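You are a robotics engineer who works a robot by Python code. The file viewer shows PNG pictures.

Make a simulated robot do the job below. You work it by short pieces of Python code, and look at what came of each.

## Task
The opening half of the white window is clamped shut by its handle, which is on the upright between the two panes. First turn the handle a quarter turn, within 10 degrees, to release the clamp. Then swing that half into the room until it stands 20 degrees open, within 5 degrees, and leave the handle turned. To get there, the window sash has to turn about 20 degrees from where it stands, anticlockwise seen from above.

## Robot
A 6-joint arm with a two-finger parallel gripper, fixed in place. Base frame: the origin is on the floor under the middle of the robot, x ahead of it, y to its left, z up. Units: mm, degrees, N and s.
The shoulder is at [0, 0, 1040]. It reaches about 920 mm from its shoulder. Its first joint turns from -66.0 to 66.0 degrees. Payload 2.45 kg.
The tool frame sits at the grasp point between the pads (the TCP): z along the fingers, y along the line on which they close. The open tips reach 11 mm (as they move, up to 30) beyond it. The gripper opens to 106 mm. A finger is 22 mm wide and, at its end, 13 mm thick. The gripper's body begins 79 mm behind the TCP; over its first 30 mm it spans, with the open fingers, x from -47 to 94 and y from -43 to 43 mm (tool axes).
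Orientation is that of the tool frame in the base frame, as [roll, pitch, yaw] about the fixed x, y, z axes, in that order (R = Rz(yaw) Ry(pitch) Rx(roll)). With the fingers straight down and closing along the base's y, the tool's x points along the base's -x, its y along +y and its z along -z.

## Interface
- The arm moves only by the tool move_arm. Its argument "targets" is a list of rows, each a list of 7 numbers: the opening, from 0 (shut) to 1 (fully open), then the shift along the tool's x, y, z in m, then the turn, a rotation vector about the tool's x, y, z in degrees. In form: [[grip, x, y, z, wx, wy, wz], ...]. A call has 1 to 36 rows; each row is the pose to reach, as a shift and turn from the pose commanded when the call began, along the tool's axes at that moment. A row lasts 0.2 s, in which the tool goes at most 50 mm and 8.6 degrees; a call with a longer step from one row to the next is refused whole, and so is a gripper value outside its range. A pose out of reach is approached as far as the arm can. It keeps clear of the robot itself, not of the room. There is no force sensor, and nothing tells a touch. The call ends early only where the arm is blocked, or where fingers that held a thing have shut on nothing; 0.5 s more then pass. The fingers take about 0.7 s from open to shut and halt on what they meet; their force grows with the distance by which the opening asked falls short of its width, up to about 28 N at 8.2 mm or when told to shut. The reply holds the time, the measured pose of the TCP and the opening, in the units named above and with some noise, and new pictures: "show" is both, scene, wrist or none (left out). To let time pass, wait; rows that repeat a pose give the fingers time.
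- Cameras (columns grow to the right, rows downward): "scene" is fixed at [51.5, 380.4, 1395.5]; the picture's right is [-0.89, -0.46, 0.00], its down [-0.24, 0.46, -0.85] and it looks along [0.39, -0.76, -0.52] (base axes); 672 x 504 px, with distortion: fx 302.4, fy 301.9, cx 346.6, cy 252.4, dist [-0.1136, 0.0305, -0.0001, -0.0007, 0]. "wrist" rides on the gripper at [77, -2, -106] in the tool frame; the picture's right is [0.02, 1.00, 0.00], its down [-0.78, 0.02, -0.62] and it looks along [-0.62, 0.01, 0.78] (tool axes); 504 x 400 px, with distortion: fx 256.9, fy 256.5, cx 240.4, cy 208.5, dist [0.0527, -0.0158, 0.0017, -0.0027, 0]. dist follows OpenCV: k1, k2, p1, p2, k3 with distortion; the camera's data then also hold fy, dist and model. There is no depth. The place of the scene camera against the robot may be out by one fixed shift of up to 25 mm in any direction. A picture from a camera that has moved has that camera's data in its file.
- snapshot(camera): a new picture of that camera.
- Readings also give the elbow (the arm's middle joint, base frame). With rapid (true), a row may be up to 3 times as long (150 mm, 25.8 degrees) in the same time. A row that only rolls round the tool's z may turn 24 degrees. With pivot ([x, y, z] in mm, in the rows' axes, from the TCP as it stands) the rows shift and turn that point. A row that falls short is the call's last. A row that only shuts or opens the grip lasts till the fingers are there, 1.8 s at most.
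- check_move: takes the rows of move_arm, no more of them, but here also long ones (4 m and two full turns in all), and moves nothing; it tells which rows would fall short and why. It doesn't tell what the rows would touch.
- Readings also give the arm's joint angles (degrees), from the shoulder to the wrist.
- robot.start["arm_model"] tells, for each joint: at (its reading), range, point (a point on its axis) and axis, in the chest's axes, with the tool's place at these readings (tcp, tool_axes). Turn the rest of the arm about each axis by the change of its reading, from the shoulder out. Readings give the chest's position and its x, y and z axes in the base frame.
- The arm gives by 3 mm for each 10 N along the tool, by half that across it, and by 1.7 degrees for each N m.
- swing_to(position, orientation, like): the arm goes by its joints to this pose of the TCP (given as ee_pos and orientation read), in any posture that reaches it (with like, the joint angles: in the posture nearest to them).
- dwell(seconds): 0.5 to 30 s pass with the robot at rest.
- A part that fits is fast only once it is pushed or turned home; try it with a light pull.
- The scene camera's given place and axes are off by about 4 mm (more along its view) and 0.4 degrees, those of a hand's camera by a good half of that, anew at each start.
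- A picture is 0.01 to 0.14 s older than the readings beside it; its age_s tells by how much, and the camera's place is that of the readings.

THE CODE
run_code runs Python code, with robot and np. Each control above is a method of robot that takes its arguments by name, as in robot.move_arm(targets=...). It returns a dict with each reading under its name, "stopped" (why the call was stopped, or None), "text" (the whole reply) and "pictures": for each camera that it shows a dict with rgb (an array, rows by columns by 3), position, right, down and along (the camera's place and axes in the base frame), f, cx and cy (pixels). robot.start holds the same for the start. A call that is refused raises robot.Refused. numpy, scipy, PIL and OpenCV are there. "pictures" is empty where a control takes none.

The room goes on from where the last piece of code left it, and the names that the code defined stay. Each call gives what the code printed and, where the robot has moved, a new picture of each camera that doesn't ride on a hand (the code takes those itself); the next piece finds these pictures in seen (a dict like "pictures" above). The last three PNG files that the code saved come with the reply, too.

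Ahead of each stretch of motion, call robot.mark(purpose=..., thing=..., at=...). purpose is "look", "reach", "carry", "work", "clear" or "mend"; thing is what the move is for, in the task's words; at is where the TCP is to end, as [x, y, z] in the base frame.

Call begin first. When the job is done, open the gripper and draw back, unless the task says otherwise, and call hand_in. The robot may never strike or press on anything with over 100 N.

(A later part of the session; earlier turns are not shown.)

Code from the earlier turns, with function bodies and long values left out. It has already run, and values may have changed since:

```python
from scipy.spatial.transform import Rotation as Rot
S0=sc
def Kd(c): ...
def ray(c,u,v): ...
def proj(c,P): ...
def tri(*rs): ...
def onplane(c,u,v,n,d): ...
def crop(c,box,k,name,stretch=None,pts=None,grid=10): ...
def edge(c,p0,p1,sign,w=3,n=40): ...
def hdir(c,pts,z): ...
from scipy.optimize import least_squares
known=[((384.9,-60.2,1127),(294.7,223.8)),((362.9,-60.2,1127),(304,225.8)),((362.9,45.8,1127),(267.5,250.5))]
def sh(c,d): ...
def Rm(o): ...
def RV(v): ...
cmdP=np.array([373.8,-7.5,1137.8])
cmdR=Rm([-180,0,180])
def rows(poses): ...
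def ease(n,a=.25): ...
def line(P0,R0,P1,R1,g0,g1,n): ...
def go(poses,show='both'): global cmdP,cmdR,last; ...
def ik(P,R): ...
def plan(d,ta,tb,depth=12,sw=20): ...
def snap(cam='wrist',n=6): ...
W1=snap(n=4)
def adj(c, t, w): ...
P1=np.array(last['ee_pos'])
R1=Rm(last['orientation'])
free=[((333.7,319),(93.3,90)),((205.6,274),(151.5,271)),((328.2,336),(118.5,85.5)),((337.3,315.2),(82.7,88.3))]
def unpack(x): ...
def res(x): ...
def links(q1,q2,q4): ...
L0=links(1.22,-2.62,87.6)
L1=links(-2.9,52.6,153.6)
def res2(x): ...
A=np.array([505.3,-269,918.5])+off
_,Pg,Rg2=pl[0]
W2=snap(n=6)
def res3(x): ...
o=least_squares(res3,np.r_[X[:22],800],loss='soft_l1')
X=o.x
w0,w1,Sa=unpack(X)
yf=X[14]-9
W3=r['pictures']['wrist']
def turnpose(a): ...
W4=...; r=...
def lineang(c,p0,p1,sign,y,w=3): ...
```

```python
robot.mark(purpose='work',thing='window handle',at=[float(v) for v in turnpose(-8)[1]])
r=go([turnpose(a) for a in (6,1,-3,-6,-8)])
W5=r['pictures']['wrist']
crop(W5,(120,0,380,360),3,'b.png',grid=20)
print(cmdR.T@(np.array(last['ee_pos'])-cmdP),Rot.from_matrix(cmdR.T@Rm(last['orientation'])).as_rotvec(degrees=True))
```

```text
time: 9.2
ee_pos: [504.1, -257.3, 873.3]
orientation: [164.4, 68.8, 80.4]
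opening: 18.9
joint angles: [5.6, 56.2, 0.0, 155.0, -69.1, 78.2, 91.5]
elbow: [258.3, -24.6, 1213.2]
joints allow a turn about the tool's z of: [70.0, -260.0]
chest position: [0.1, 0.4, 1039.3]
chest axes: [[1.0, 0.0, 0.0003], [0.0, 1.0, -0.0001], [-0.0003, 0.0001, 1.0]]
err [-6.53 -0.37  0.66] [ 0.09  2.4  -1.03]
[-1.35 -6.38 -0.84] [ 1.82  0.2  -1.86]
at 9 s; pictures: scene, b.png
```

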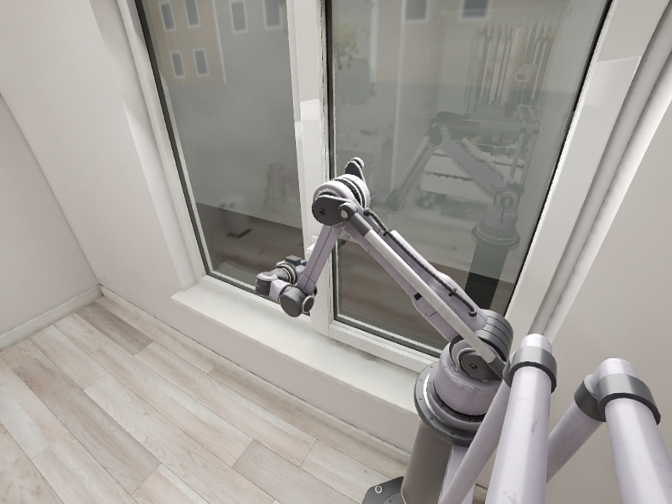

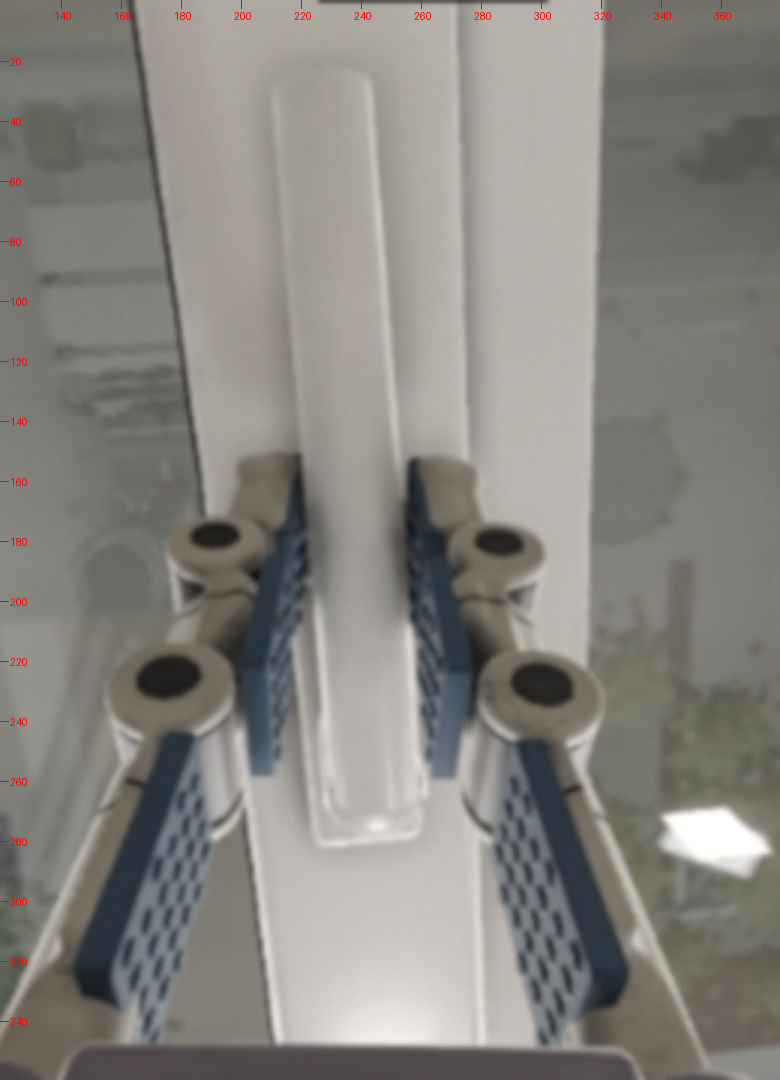

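```python
def leverang(c,a0=0,zr=(805,850)):
    c2=adj(c,X[:3],X[3:6]);Q=RV([0,a0,0]);hub=np.array([506.3,-267,920.])
    out=[]
    for sx,sg in((-8.3,-1),(8.3,1)):
        p=proj(c2,[hub+Q@[sx,0,z-920] for z in zr]);out.append(lineang(c,p[0],p[1],sg,-267,w=4))
    p=proj(c2,[(536.5,-310,z) for z in (790,860)]);st=lineang(c,p[0],p[1],1,-310)
    return (out[0][0]+out[1][0])/2-st[0],(out[0][1]+out[1][1])/2-st[1],out[0][2],out[1][2],st[2]
for n,c in[('W2',W2),('W3',W3),('W4',W4),('W5',W5),('now',snap(n=2))]:print(n,leverang(c))
```

```text
W2 (np.float64(0.275), array([-30.42, -29.9 ]), np.float64(0.07), np.float64(0.04), np.float64(0.1))
W3 (np.float64(0.4600000000000001), array([-30.39, -29.51]), np.float64(0.04), np.float64(0.05), np.float64(0.33))
W4 (np.float64(0.915), array([-30.64, -28.89]), np.float64(0.07), np.float64(0.04), np.float64(0.56))
W5 (np.float64(0.2), array([-30.44, -30.06]), np.float64(0.05), np.float64(0.03), np.float64(0.09))
now (np.float64(0.1600000000000001), array([-30.43, -30.12]), np.float64(0.05), np.float64(0.04), np.float64(0.09))
at 9 s; pictures: none, as the robot has not moved
```

```python
def fitline(c,x,y,zs,sg,w=3):
    c2=adj(c,X[:3],X[3:6]);PP=[]
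    for z0,z1 in zs:
        p=proj(c2,[(x(z0),y,z0),(x(z1),y,z1)]);pts=edge(c,p[0],p[1],sg,w=w,n=30)
        PP+=[onplane(c2,u,v,[0,1,0],y) for u,v in pts]
    P=np.array(PP);k=np.ones(len(P),bool)
    for _ in range(3):
        a=np.polyfit(P[k,2],P[k,0],1);e=P[:,0]-np.polyval(a,P[:,2]);k=abs(e)<2.5*np.std(e[k])
    return np.degrees(np.arctan(a[0])),np.polyval(a,810),np.std(e[k])
for n,c in[('W2',W2),('W3',W3),('W4',W4),('W5',W5),('now',snap(n=3))]:
    l=fitline(c,lambda z:498.6-(z-810)*.016,-267,[(805,850),(888,905)],-1)
    r_=fitline(c,lambda z:514.1+(z-810)*.019,-267,[(805,850),(888,905)],1)
    c2=adj(W2,X[:3],X[3:6]);xe=onplane(c2,325,70,[0,1,0],-330)[0]
    e1=fitline(c,lambda z:xe,-330,[(780,870),(1010,1060)],1,w=5)
    e2=fitline(c,lambda z:536.6,-310,[(785,865),(960,1020)],1)
    print(n,np.array([l,r_,e1,e2]).T.round(2).tolist(),round((l[0]+r_[0])/2-(e1[0]+e2[0])/2,3))
```

```text
W2 [[-0.92, 0.78, -0.09, -0.13], [498.89, 514.51, 574.42, 537.07], [0.08, 0.08, 0.07, 0.06]] 0.047
W3 [[-0.92, 1.67, 0.04, -0.05], [497.94, 513.35, 573.36, 536.06], [0.09, 0.74, 0.28, 0.07]] 0.377
W4 [[-0.85, 1.01, 0.06, 0.03], [498.85, 514.6, 574.28, 537.3], [0.08, 0.11, 0.1, 0.06]] 0.033
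W5 [[-1.08, 1.01, -0.33, -0.24], [497.93, 513.33, 573.17, 536.09], [0.04, 0.06, 1.31, 0.08]] 0.25
now [[-1.09, 1.0, -0.32, -0.24], [497.94, 513.33, 573.16, 536.09], [0.04, 0.06, 1.31, 0.09]] 0.238
at 9 s; pictures: none, as the robot has not moved
```

```python
A=np.array([505.6,-270,920.0]);H=np.array([-132,-310,0.])
for d in(85,95,102):
  for ta in(15,18,21,24):
    for tb in(10,14,18,22,26,30):
        q=np.array([ik(P,R) for _,P,R in plan(d,ta,tb,depth=12,sw=20)])
        m=q.max(0)
        if m[2]<167.5 and m[3]<116: print(d,ta,tb,m,q[0],q[-1])
```

```text
85 18 14 [  6.39  62.13 166.04 109.89] [  6.38  62.13 164.32  70.66] [-21.95  46.63 166.04 109.89]
85 18 18 [  7.17  61.45 166.95 109.25] [  7.16  61.45 166.95  66.15] [-21.32  43.52 163.6  109.25]
85 21 10 [  6.25  60.96 166.47 112.75] [  6.25  60.96 160.31  74.85] [-21.78  50.47 166.47 112.75]
85 21 14 [  6.87  60.09 164.27 112.29] [  6.87  60.09 162.9   70.58] [-21.33  47.45 164.27 112.29]
85 21 18 [  7.65  59.35 165.43 111.69] [  7.65  59.35 165.43  66.16] [-20.72  44.51 161.97 111.69]
85 24 10 [  6.81  59.04 164.65 115.07] [  6.81  59.04 158.91  74.68] [-21.09  51.2  164.65 115.07]
85 24 14 [  7.42  58.13 162.57 114.64] [  7.42  58.13 161.4   70.51] [-20.66  48.34 162.57 114.64]
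85 24 18 [  8.21  57.34 163.81 114.08] [  8.21  57.34 163.81  66.21] [-20.09  45.55 160.4  114.08]
85 24 22 [  9.16  56.67 166.15 113.42] [  9.16  56.67 166.15  61.79] [-19.38  42.85 158.15 113.42]
95 21 14 [  6.88  61.89 165.92 112.32] [  6.87  61.89 163.89  70.58] [-21.36  46.92 165.92 112.32]
95 21 18 [  7.65  61.2  166.46 111.71] [  7.65  61.2  166.46  66.16] [-20.74  43.89 163.55 111.71]
95 24 10 [  6.81  60.78 166.35 115.1 ] [  6.81  60.78 159.92  74.68] [-21.11  50.7  166.35 115.1 ]
95 24 14 [  7.42  59.92 164.21 114.65] [  7.42  59.92 162.45  70.51] [-20.67  47.76 164.21 114.65]
95 24 18 [  8.21  59.18 164.9  114.08] [  8.21  59.18 164.9   66.21] [-20.09  44.89 161.97 114.08]
95 24 22 [  9.16  58.56 167.28 113.41] [  9.16  58.56 167.28  61.79] [-19.36  42.11 159.65 113.41]
102 21 14 [  6.9   63.16 167.09 112.34] [  6.87  63.16 164.55  70.58] [-21.38  46.57 167.09 112.34]
102 21 18 [  7.68  62.5  167.14 111.72] [  7.65  62.5  167.14  66.16] [-20.76  43.48 164.66 111.72]
102 24 14 [  7.42  61.17 165.36 114.66] [  7.42  61.17 163.15  70.51] [-20.68  47.38 165.36 114.66]
102 24 18 [  8.21  60.47 165.63 114.08] [  8.21  60.47 165.63  66.21] [-20.09  44.45 163.08 114.08]
at 9 s; pictures: none, as the robot has not moved
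```

```python
pl=plan(98,22,16,depth=11,sw=20.5)
_,Pn,Rn=pl[0]
mv=[(0,)+turnpose(-4)[1:],(.4,Pg,Rg2)]+line(Pg,Rg2,Pn,Rn,.4,.4,8)
c=robot.check_move(targets=rows(mv+pl));print(c['text'],Pn)
if 'every row' in c['text']:
    robot.mark(purpose='reach',thing='window handle',at=[float(v) for v in Pn])
    r=go(mv+[(0,Pn,Rn)])
    Pg,Rg2=Pn,Rn
    W6=snap(n=2)
    crop(W6,(120,0,380,360),3,'b.png',grid=20)
```

```text
every row is in reach [ 502.79 -260.2   826.12]
time: 12.2
ee_pos: [503.0, -259.9, 827.4]
orientation: [-179.8, 67.9, 106.2]
opening: 16.1
joint angles: [7.5, 61.4, 0.0, 164.9, -66.1, 68.3, 80.6]
elbow: [270.8, -36.5, 1190.9]
joints allow a turn about the tool's z of: [90.0, -250.0]
chest position: [0.4, 0.3, 1039.3]
chest axes: [[1.0, 0.0, 0.0], [0.0, 1.0, 0.0], [0.0, 0.0, 1.0]]
err [0.21 0.3  1.28] [0.08 0.1  0.01]
at 12 s; pictures: scene, b.png
```

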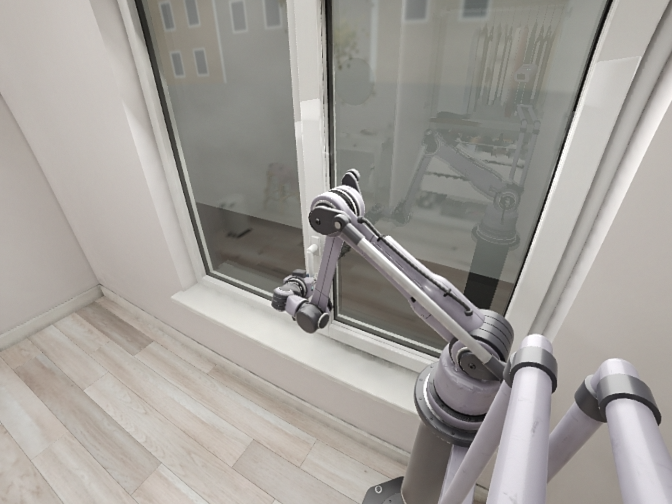

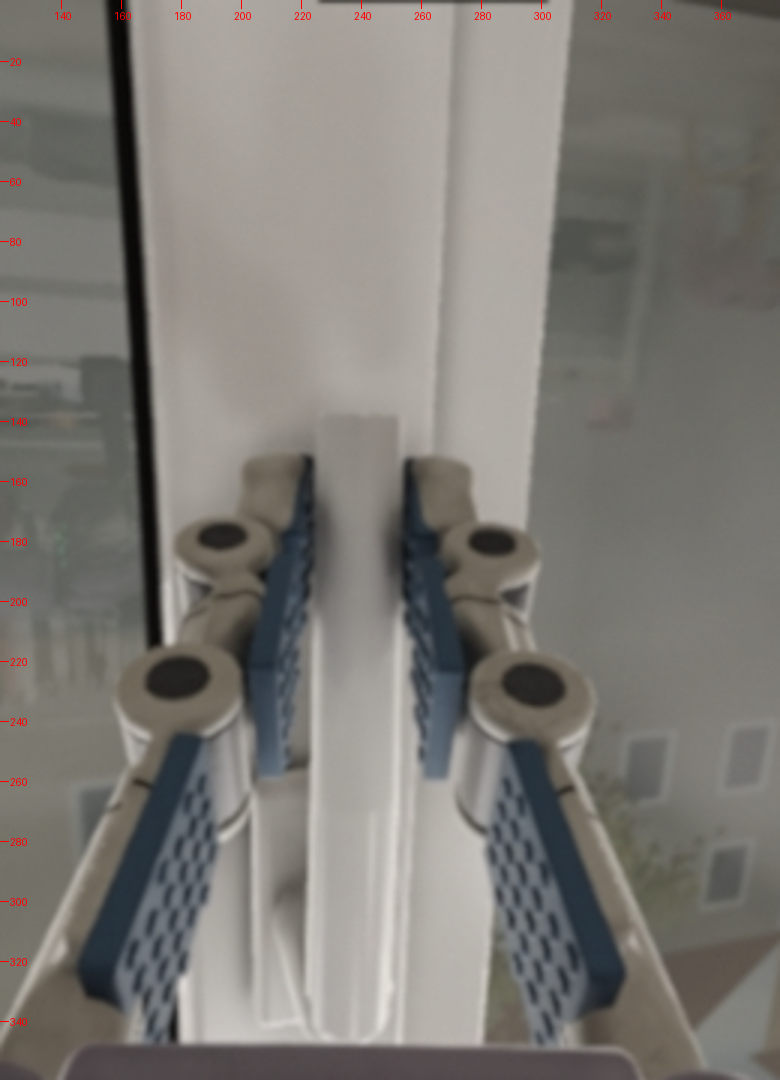

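```python
def terr():print('tool err',cmdR.T@(np.array(last['ee_pos'])-cmdP),Rot.from_matrix(cmdR.T@Rm(last['orientation'])).as_rotvec(degrees=True))
robot.mark(purpose='work',thing='window handle',at=[float(v) for v in turnpose(90)[1]])
r=go([turnpose(a) for a in (1.5,3.5,5)]);terr()
W7=r['pictures']['wrist']
crop(W7,(120,0,380,360),3,'b.png',grid=20)
```

```text
time: 13.1
ee_pos: [503.1, -258.2, 827.0]
orientation: [-173.7, 66.9, 112.8]
opening: 17.3
joint angles: [7.5, 60.8, 0.0, 164.7, -65.3, 68.4, 77.8]
elbow: [273.3, -33.6, 1190.5]
joints allow a turn about the tool's z of: [90.0, -240.0]
chest position: [0.7, 0.3, 1039.3]
chest axes: [[1.0, 0.0, -0.0003], [0.0, 1.0, 0.0], [0.0003, 0.0, 1.0]]
err [8.48 2.   0.28] [ 0.28 -2.36  0.97]
tool err [-1.09  8.65 -0.01] [-1.79 -0.47  1.78]
at 13 s; pictures: scene, b.png
```

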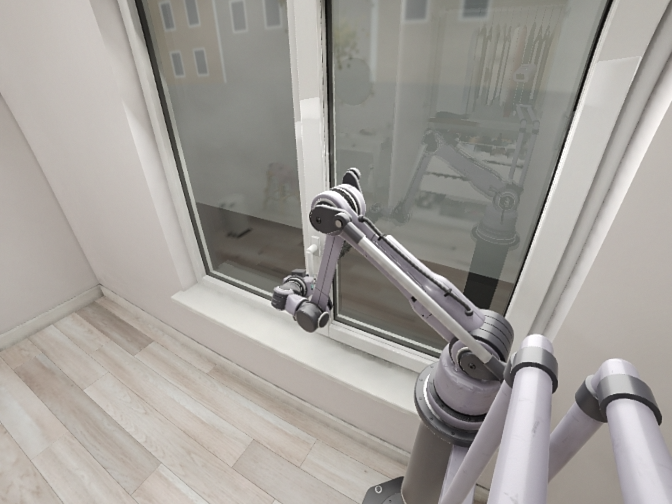

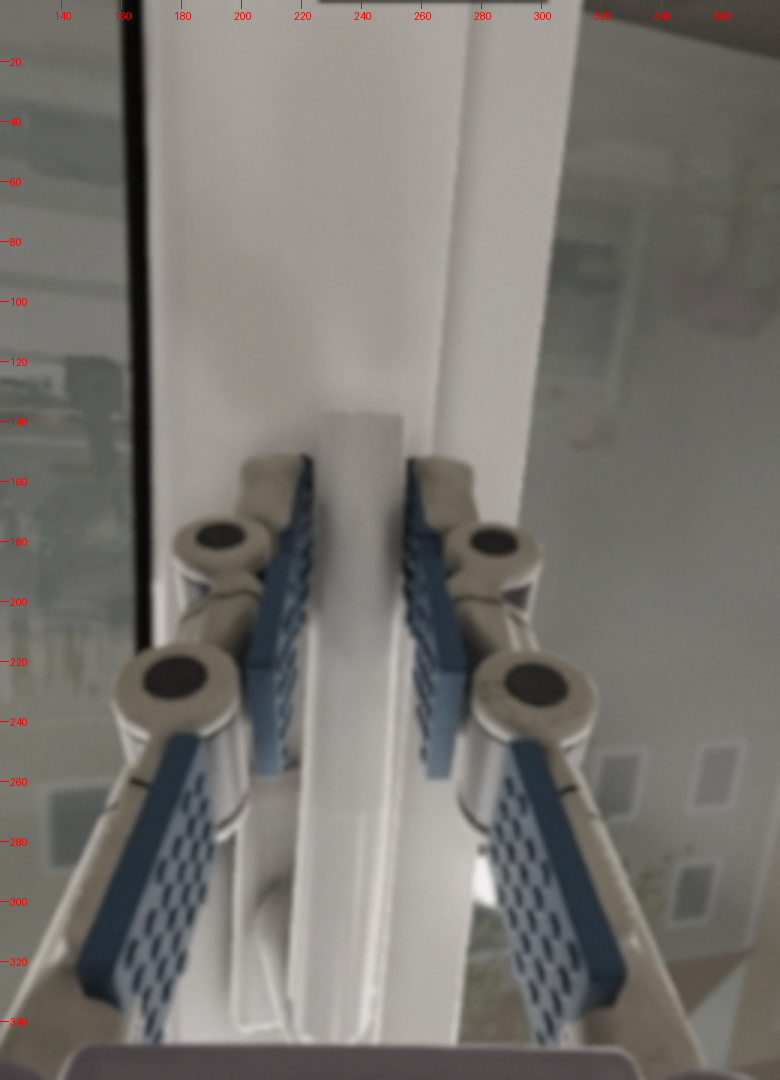

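```python
robot.mark(purpose='work',thing='window handle',at=[float(v) for v in turnpose(-5.5)[1]])
r=go([turnpose(a) for a in (3,0,-2,-4,-5.5)]);terr()
W8=r['pictures']['wrist']
crop(W8,(120,0,380,360),3,'b.png',grid=20)
```

```text
time: 14.3
ee_pos: [502.3, -260.4, 826.3]
orientation: [171.4, 68.6, 96.5]
opening: 17.9
joint angles: [7.3, 62.1, 0.0, 165.2, -67.3, 68.6, 84.7]
elbow: [274.5, -35.5, 1186.2]
joints allow a turn about the tool's z of: [80.0, -250.0]
chest position: [0.1, 0.4, 1039.3]
chest axes: [[1.0, 0.0, 0.0003], [0.0, 1.0, -0.0001], [-0.0003, 0.0001, 1.0]]
err [-9.5  -0.2   0.02] [ 0.11  2.27 -1.5 ]
tool err [ 0.04 -9.14 -2.58] [ 2.22  0.59 -1.47]
at 14 s; pictures: scene, b.png
```

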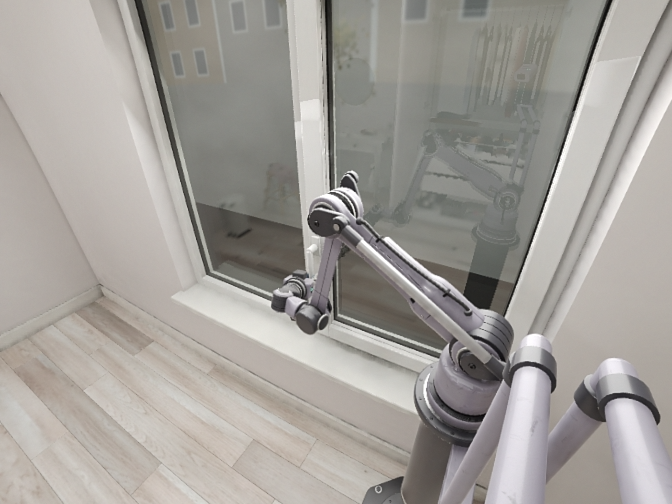

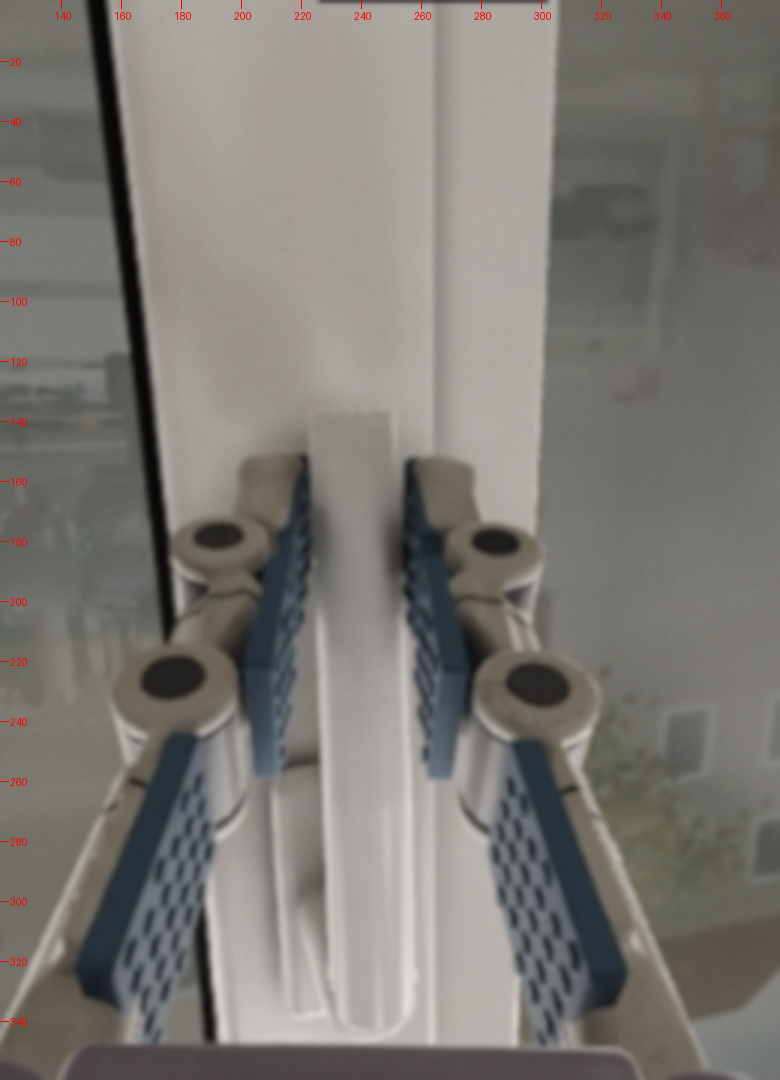

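```python
print(ik(cmdP,cmdR),last['joint angles'])
robot.mark(purpose='work',thing='window handle',at=[float(v) for v in turnpose(90)[1]])
Rk=turnpose(-4)[2]
r=go([(0,turnpose(a)[1],Rk) for a in (-3.5,0,3,5)]);terr()
print(ik(cmdP,cmdR),last['joint angles'])
W9=r['pictures']['wrist'];S9=r['pictures']['scene']
crop(W9,(120,0,380,360),3,'b.png',grid=20)
```

```text
[  7.5   62.6  165.31  66.16] [7.3, 62.1, 0.0, 165.2, -67.3, 68.6, 84.7]
time: 15.1
ee_pos: [501.9, -260.5, 826.4]
orientation: [172.2, 68.4, 98.8]
opening: 17.9
joint angles: [7.6, 61.5, 0.0, 166.0, -66.7, 67.1, 83.6]
elbow: [271.5, -33.3, 1188.5]
out of reach, approached as far as the arm can: row 4 (row 4: joint 3 at its end (1 is at the shoulder); short by 5.0 mm and 0.0 degrees)
joints allow a turn about the tool's z of: [80.0, -250.0]
chest position: [0.6, 0.3, 1039.3]
chest axes: [[1.0, 0.0, -0.0002], [0.0, 1.0, 0.0], [0.0002, 0.0, 1.0]]
err [ 7.28 -0.3  -0.32] [0.23 1.09 0.05]
tool err [-0.09  6.88  2.43] [ 0.33  0.52 -0.92]
[  7.76  61.54 167.82  66.49] [7.6, 61.5, 0.0, 166.0, -66.7, 67.1, 83.6]
at 15 s; pictures: scene, b.png
```

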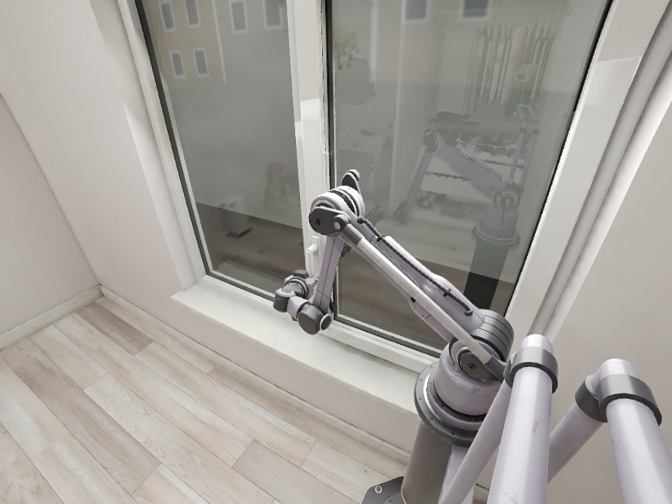

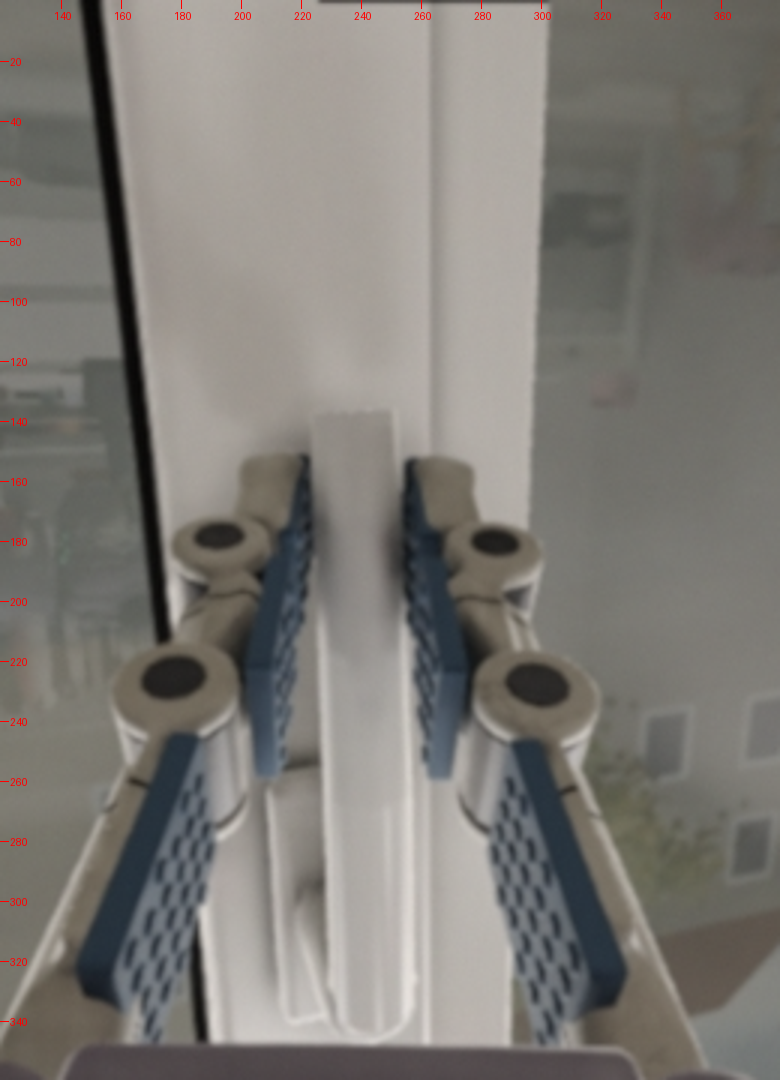

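```python
for dx in(-20,-10,-5,-3,-2,-1,0,1,2,3,4,5,6,8):
    P=cmdP+[dx,0,0]
    print(dx,ik(P,cmdR)[2].round(2),robot.check_move(targets=rows([(0,P,cmdR)]))['text'][:140])
for n,c in[('W6',W6),('W7',W7),('W8',W8),('W9',W9),('now',snap(n=3))]:
    l=fitline(c,lambda z:498.3-(z-810)*.014,-269,[(850,900)],-1)
    r_=fitline(c,lambda z:514.1+(z-810)*.014,-269,[(850,900)],1)
    e2=fitline(c,lambda z:536.6,-310,[(735,820)],1)
    print(n,np.array([l,r_,e2]).T.round(2).tolist(),round((l[0]+r_[0])/2-e2[0],3),round((l[1]+r_[1])/2-e2[1],2))
Sn=snap('scene',6)
crop(Sn,(260,220,345,340),9,'a.png')
crop(snap(n=8),(180,230,300,355),8,'b.png',(110,230))
```

```text
-20 171.46 would fall short: row 1 (row 1: joint 3 at its end (1 is at the shoulder); short by 19.0 mm and 0.0 degrees; no clear posture reaches the la
-10 169.63 would fall short: row 1 (row 1: joint 3 at its end (1 is at the shoulder); short by 9.0 mm and 0.0 degrees; no clear posture reaches the las
-5 168.72 would fall short: row 1 (row 1: joint 3 at its end (1 is at the shoulder); short by 4.0 mm and 0.0 degrees; no clear posture reaches the las
-3 168.36 every row is in reach
-2 168.18 every row is in reach
-1 168.0 every row is in reach
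0 167.82 every row is in reach
1 167.64 every row is in reach
2 167.46 every row is in reach
3 167.28 every row is in reach
4 167.1 every row is in reach
5 166.92 every row is in reach
6 166.74 every row is in reach
8 166.38 every row is in reach
W6 [[-0.87, 0.45, -0.14], [496.99, 513.85, 534.79], [0.03, 0.14, 0.03]] -0.068 -29.37
W7 [[-0.62, 0.94, 0.77], [498.99, 515.69, 537.86], [0.09, 0.06, 0.44]] -0.611 -30.52
W8 [[-0.64, -0.45, -0.32], [497.48, 515.81, 535.03], [0.05, 0.39, 0.06]] -0.221 -28.38
W9 [[-0.55, 0.53, 0.08], [497.99, 515.3, 535.87], [0.05, 0.12, 0.06]] -0.085 -29.22
now [[-0.58, 0.55, 0.03], [498.03, 515.27, 535.83], [0.05, 0.13, 0.04]] -0.046 -29.18
at 15 s; pictures: scene, a.png, b.png
```

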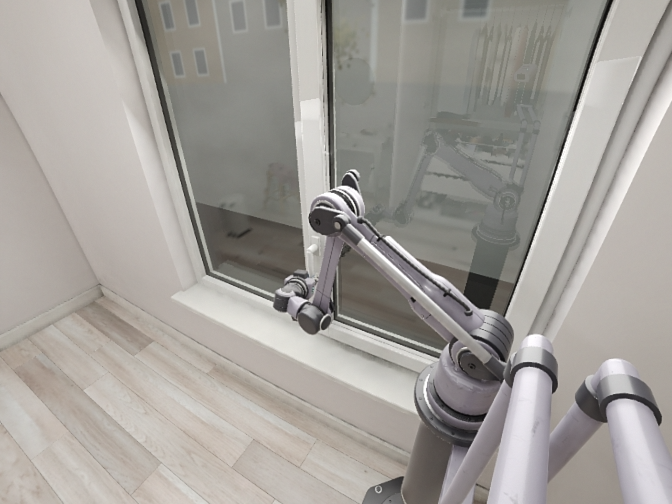

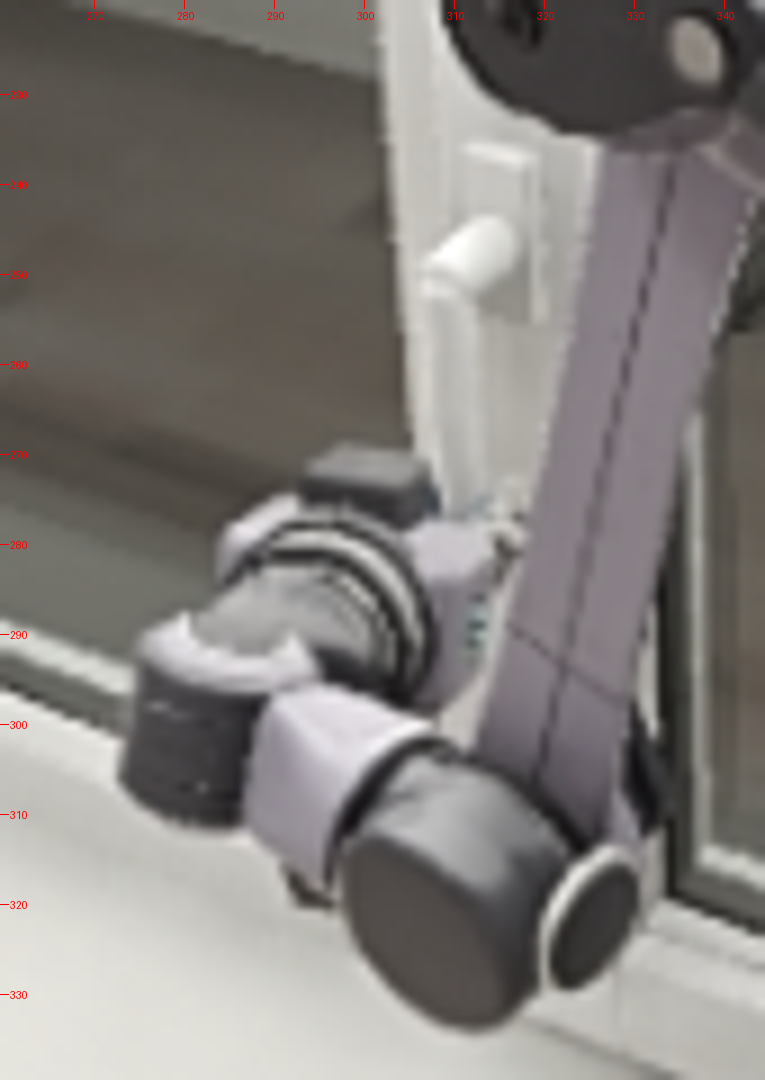

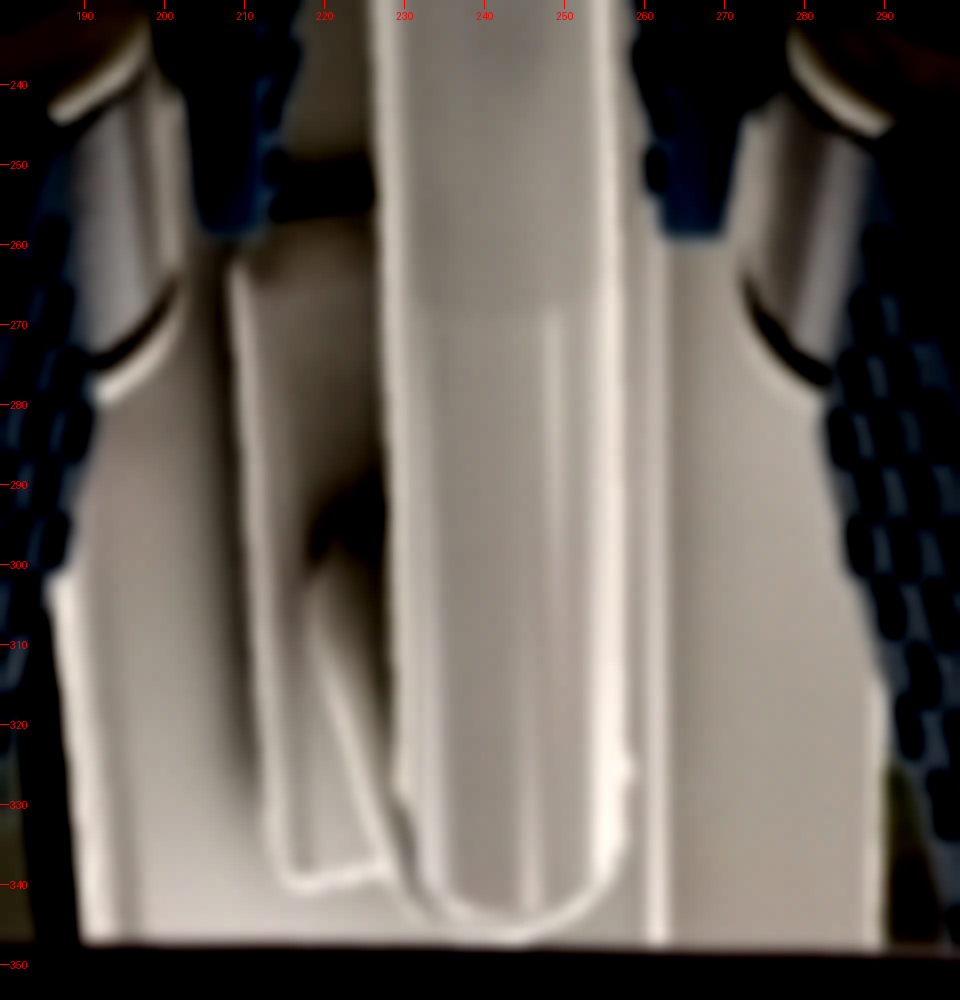

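```python
print([k for k in last])
def fkw(q1,q2,q4): return links(q1,q2,q4)[2]
def ok(P,R=None):
    R=cmdR if R is None else R
    mid=(cmdP+P)/2+np.array([40,0,60])
    t=robot.check_move(targets=rows([(0,cmdP+[30,0,20],cmdR),(0,mid,R),(0,P,R)]))['text'];return 'every row' in t,t
out=[]
for q1,q2 in[(7.7,61.5),(7.7,80),(7.7,35),(7.7,15),(-25,61.5),(35,61.5)]:
    lo,hi=165,170.5
    if not ok(fkw(q1,q2,lo)+226*cmdR[:,2])[0]:print(q1,q2,ok(fkw(q1,q2,lo)+226*cmdR[:,2])[1]);continue
    for _ in range(7):
        m=(lo+hi)/2
        if ok(fkw(q1,q2,m)+226*cmdR[:,2])[0]:lo=m
        else:hi=m
    print(q1,q2,(lo+hi)/2,ok(fkw(q1,q2,hi)+226*cmdR[:,2])[1][:120]);out.append((q1,q2,(lo+hi)/2))
```

```text
['stopped', 'text', 'time', 'ee_pos', 'orientation', 'opening', 'joint angles', 'elbow', 'out of reach, approached as far as the arm can', "joints allow a turn about the tool's z of", 'chest position', 'chest axes', 'pictures']
7.7 61.5 168.587890625 would fall short: row 3 (row 3: joint 3 at its end (1 is at the shoulder); short by 4.0 mm and 0.0 degrees; no clear pos
7.7 80 168.115234375 would fall short: row 3 (row 3: joint 3 at its end (1 is at the shoulder); short by 5.0 mm and 0.0 degrees; another post
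7.7 35 168.458984375 would fall short: row 3 (row 3: joint 3 at its end (1 is at the shoulder); short by 5.0 mm and 0.0 degrees; another post
7.7 15 169.361328125 would fall short: row 3 (row 3: joint 3 at its end (1 is at the shoulder); short by 12.0 mm and 0.0 degrees; no clear po
-25 61.5 168.458984375 would fall short: row 3 (row 3: joint 3 at its end (1 is at the shoulder); short by 10.0 mm and 0.0 degrees; no clear po
35 61.5 167.986328125 would fall short: row 3 (row 3: joint 3 at its end (1 is at the shoulder); short by 7.0 mm and 0.0 degrees; no clear pos
at 15 s; pictures: scene
```

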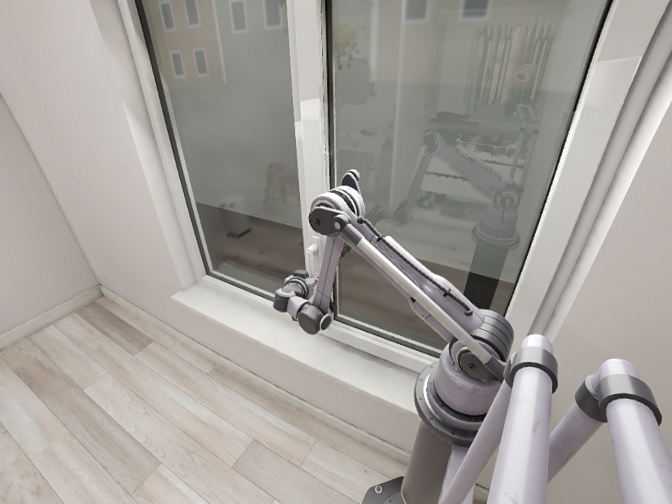

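```python
cmdP=cmdP+[4.5,-.3,1.3]
push=Rg2[:,2]*7
r=go([(0,Pg+push*.3,turnpose(-2)[2]),(0,Pg+push,Rg2)]);terr()
print(ik(cmdP,cmdR),last['joint angles'])
W10=r['pictures']['wrist'];S10=r['pictures']['scene']
crop(W10,(120,0,380,360),3,'b.png',grid=20)
```

```text
time: 15.8
ee_pos: [502.5, -260.9, 826.3]
orientation: [179.8, 68.0, 105.4]
opening: 16.3
joint angles: [7.5, 61.5, 0.0, 164.6, -66.2, 68.7, 80.9]
elbow: [271.5, -33.3, 1188.5]
joints allow a turn about the tool's z of: [90.0, -250.0]
chest position: [0.2, 0.6, 1039.3]
chest axes: [[1.0, 0.0, 0.0002], [0.0, 1.0, -0.0003], [-0.0002, 0.0003, 1.0]]
err [-2.08  5.53  2.8 ] [ 0.02 -0.07 -0.41]
tool err [-0.39 -0.47 -6.51] [ 0.36 -0.    0.22]
[  8.28  62.1  164.74  67.59] [7.5, 61.5, 0.0, 164.6, -66.2, 68.7, 80.9]
at 16 s; pictures: scene, b.png
```

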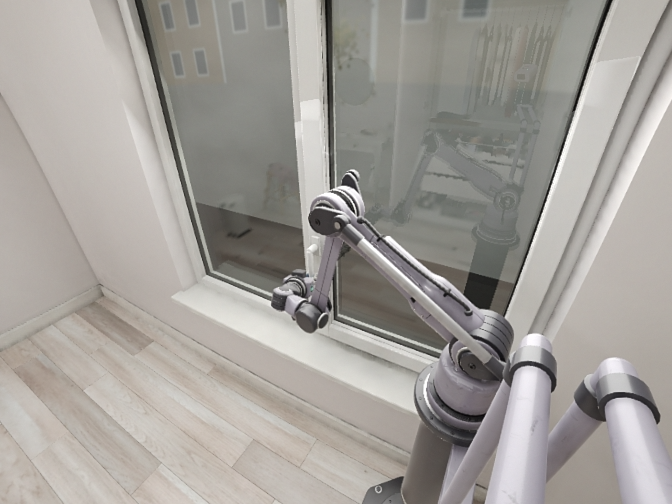

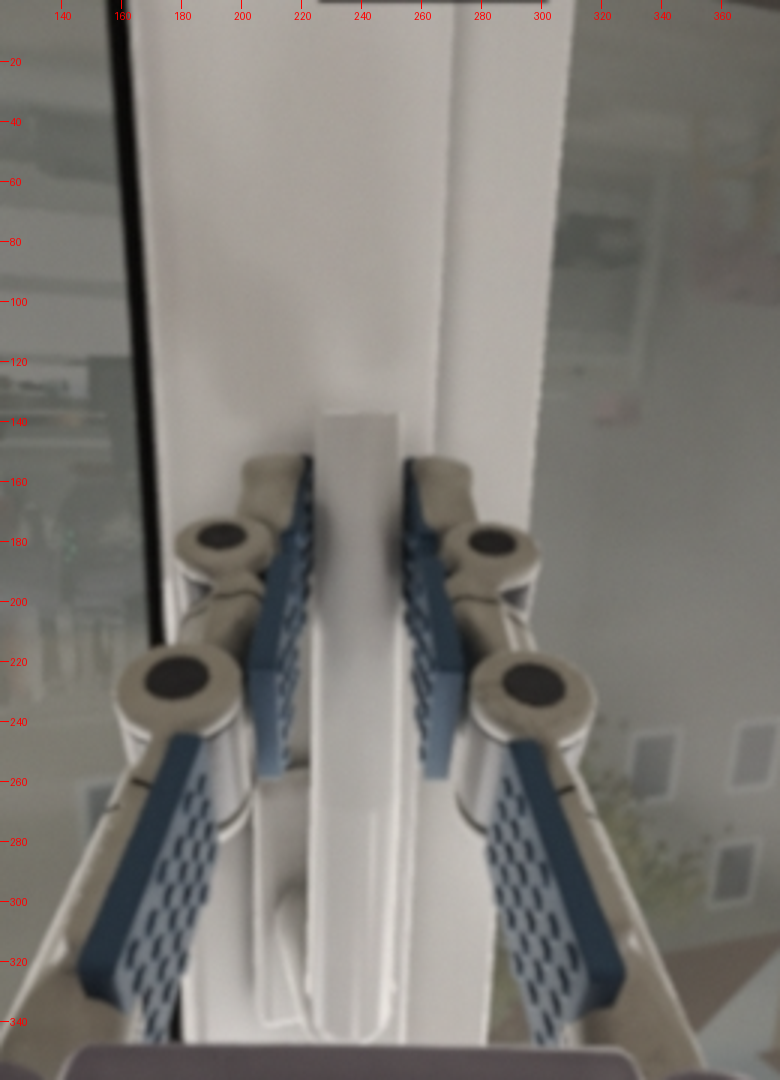

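```python
ps=[(0,turnpose(a)[1]+push*k,turnpose(b)[2]) for a,b,k in((1.5,1.5,.5),(4.5,4,0),(7.5,6,0),(9,7,0))]
print([ik(P,R) for _,P,R in ps])
r=go(ps);terr()
print(ik(cmdP,cmdR),last['joint angles'])
W11=r['pictures']['wrist']
crop(W11,(120,0,380,360),3,'b.png',grid=20)
```

```text
[array([  7.91,  61.49, 164.74,  68.54]), array([  7.54,  60.64, 164.76,  69.89]), array([  7.57,  60.11, 164.83,  70.69]), array([  7.59,  59.84, 164.85,  71.1 ])]
time: 16.8
ee_pos: [497.8, -259.5, 826.8]
orientation: [-167.8, 66.0, 118.2]
opening: 17.2
joint angles: [7.5, 60.4, 0.0, 164.4, -65.0, 69.5, 75.4]
elbow: [264.6, -36.7, 1195.9]
joints allow a turn about the tool's z of: [90.0, -240.0]
chest position: [0.8, 0.2, 1039.3]
chest axes: [[1.0, 0.0, -0.0004], [0.0, 1.0, 0.0001], [0.0004, -0.0001, 1.0]]
err [ 9.66  0.7  -0.92] [ 0.11 -1.84  0.96]
tool err [-1.    9.52  1.76] [-1.55 -0.51  1.28]
[  7.59  59.84 164.85  71.1 ] [7.5, 60.4, 0.0, 164.4, -65.0, 69.5, 75.4]
at 17 s; pictures: scene, b.png
```

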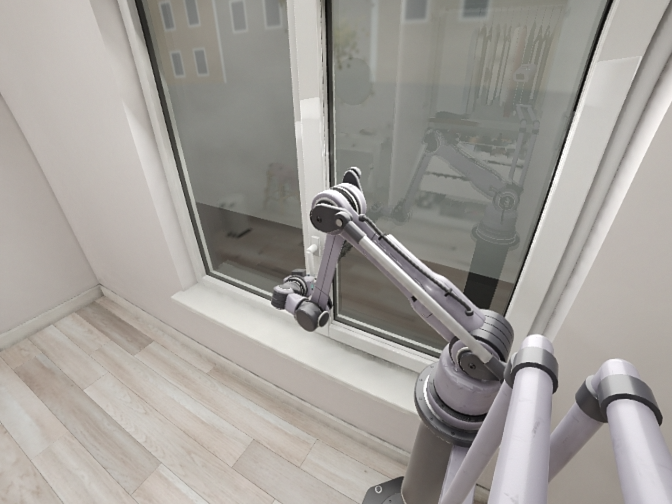

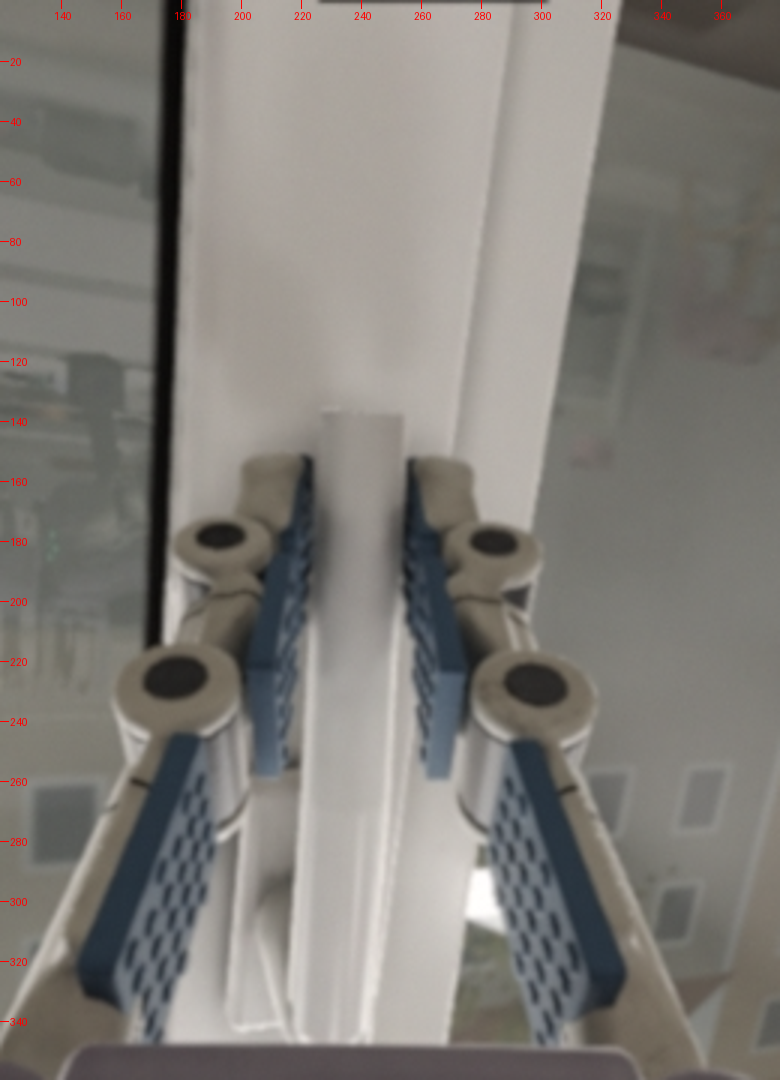

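```python
ps=[(0,turnpose(9+37*s)[1],turnpose(7+36*s)[2]) for s in ease(10,.2)]
print(np.max([ik(P,R) for _,P,R in ps],0))
r=go(ps);terr()
def handang():
    v=np.array(last['ee_pos'])-[0.2,0,0.8]-A;v0=Pg-A
    return np.degrees(np.arctan2(-v[0],-v[2])-np.arctan2(-v0[0],-v0[2])),np.hypot(v[0],v[2]),np.hypot(v0[0],v0[2])
print(handang())
W12=r['pictures']['wrist']
crop(W12,(120,0,380,360),3,'b.png',grid=20)
```

```text
[  7.59  59.6  164.73  87.31]
time: 19.2
ee_pos: [443.1, -259.5, 850.9]
orientation: [-126.3, 38.1, 152.6]
opening: 16.4
joint angles: [7.5, 53.8, 0.0, 158.4, -62.2, 86.0, 42.1]
elbow: [253.2, -35.5, 1223.1]
joints allow a turn about the tool's z of: [130.0, -210.0]
chest position: [0.9, 0.2, 1039.3]
chest axes: [[1.0, 0.0, -0.0005], [0.0, 1.0, 0.0001], [0.0005, -0.0001, 1.0]]
err [ 6.98  0.7  -5.91] [ 1.05 -1.3   0.75]
tool err [-1.1   8.98  1.55] [-1.67 -0.11  0.75]
(np.float64(40.17675029219867), np.float64(93.9004792320039), np.float64(93.9214094314724))
at 19 s; pictures: scene, b.png
```

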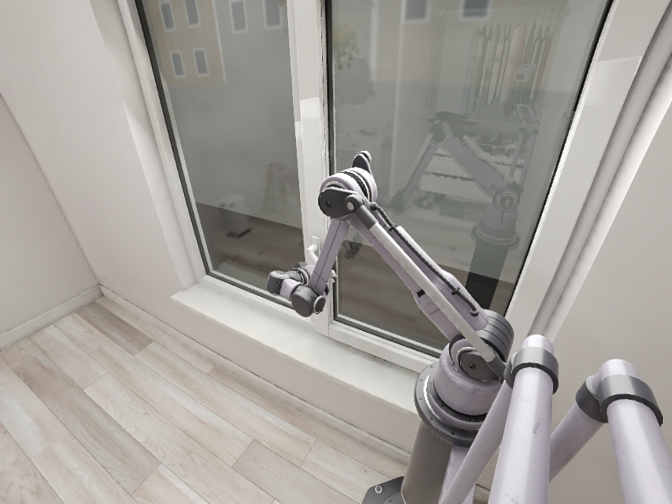

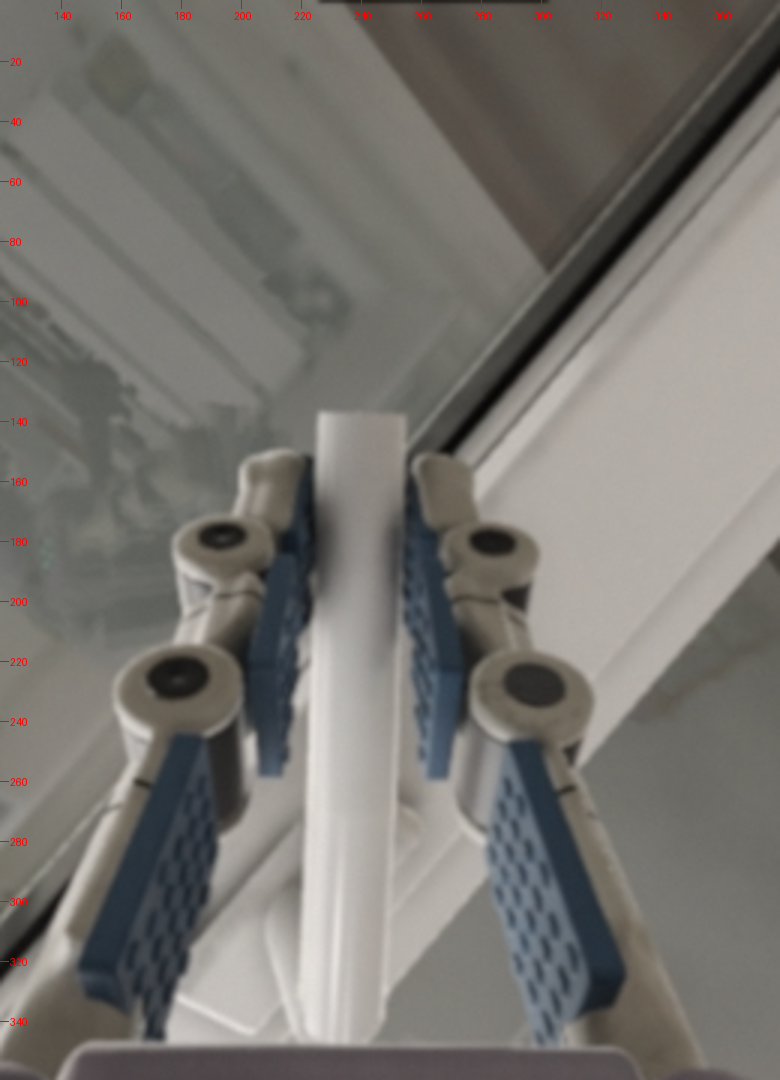

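```python
ps=[(0,turnpose(46+49.3*s)[1],turnpose(43+49*s)[2]) for s in ease(12,.2)]
print(np.max([ik(P,R) for _,P,R in ps],0))
r=go(ps);terr()
print(handang())
W13=r['pictures']['wrist'];S13=r['pictures']['scene']
crop(W13,(0,0,504,400),2,'b.png',grid=50)
```

```text
[  7.4   53.22 158.36 106.05]
time: 22.1
ee_pos: [413.0, -258.2, 922.5]
orientation: [-107.1, -7.0, 159.2]
opening: 16.4
joint angles: [6.8, 52.3, 0.0, 147.5, -72.4, 105.4, -2.4]
elbow: [242.6, -28.7, 1231.9]
joints allow a turn about the tool's z of: [170.0, -170.0]
chest position: [0.6, 0.1, 1039.3]
chest axes: [[1.0, 0.0, -0.0002], [0.0, 1.0, 0.0002], [0.0002, -0.0002, 1.0]]
stopped in row 12: the arm was blocked; the commanded pose is now the measured one
STOPPED stopped in row 12: the arm was blocked; the commanded pose is now the measured one
err [-23.12   2.    65.69] [ 2.23 47.21  1.17]
tool err [-22.84 -58.77 -29.64] [ 14.71  13.81 -42.75]
(np.float64(89.33426325025356), np.float64(92.81556981455213), np.float64(93.9214094314724))
at 22 s; pictures: scene, b.png
```

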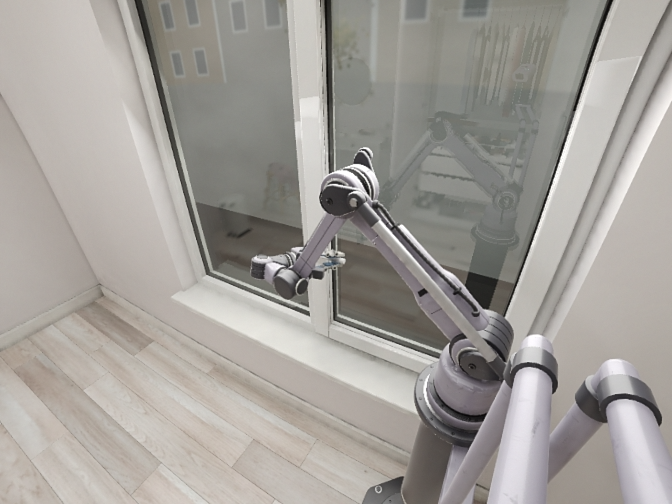

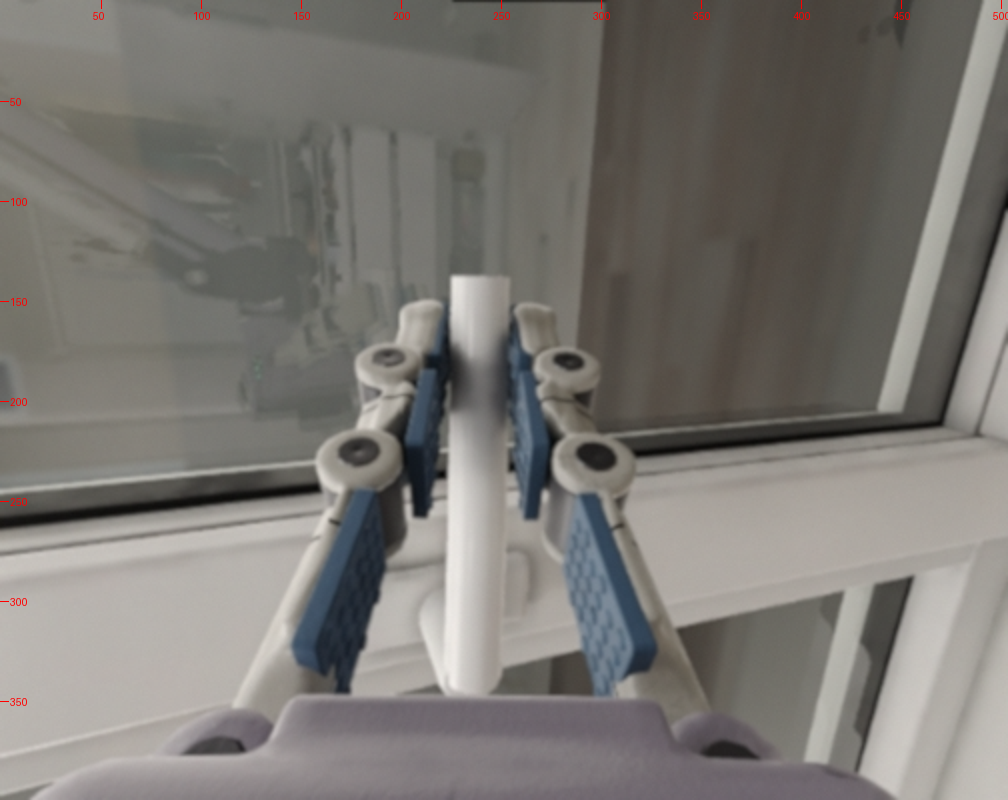

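```python
cmdP=np.array(last['ee_pos'])-[0.1,0,0.5];cmdR=Rm(last['orientation'])
Wn=snap(n=3);print(Wn['position'],W13['position'])
c2=adj(Wn,X[:3],X[3:6])
E=[edge(Wn,(224.7,140),(224.5,147),-1,n=5),edge(Wn,(222.5,290),(222.3,330),-1,n=10),edge(Wn,(254.5,140),(254.5,148),1,n=5),edge(Wn,(251.5,290),(250.5,325),1,n=10)]
Q=[np.mean([onplane(c2,u,v,[0,1,0],-268) for u,v in e],0) for e in E];print(Q)
d=(Q[0]+Q[2]-Q[1]-Q[3])/2;print('lever',np.degrees(np.arctan2(-d[0],-d[2])))
Pt,Rt=cmdP.copy(),cmdR.copy()
def swing(a,H=H):
    Q=RV([0,0,a]);return (0,H+Q@(Pt-H),Q@Rt)
for a in(0,5,10,15,20,21,22):print(a,swing(a)[1],ik(*swing(a)[1:]))
print(robot.check_move(targets=rows([swing(a) for a in range(1,24)]))['text'])
```

```text
[ 381.3 -138.8  964.2] [ 381.3 -138.8  964.2]
[array([ 389.74, -268.  ,  926.63]), array([ 488.93, -268.  ,  927.23]), array([ 389.77, -268.  ,  910.62]), array([ 491.65, -268.  ,  907.55])]
lever 90.70584011812018
0 [ 412.9 -258.2  922. ] [  6.78  52.2  147.64 105.44]
5 [ 406.31 -210.91  922.  ] [  0.64  49.61 151.97 106.53]
10 [ 395.63 -164.37  922.  ] [ -5.95  47.4  156.07 108.05]
15 [ 380.93 -118.93  922.  ] [-13.04  45.56 159.91 110.03]
20 [362.32 -74.96 922.  ] [-20.67  44.1  163.46 112.53]
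21 [358.14 -66.37 922.  ] [-22.27  43.86 164.13 113.1 ]
22 [353.82 -57.85 922.  ] [-23.89  43.62 164.78 113.69]
every row is in reach
at 22 s; pictures: scene
```

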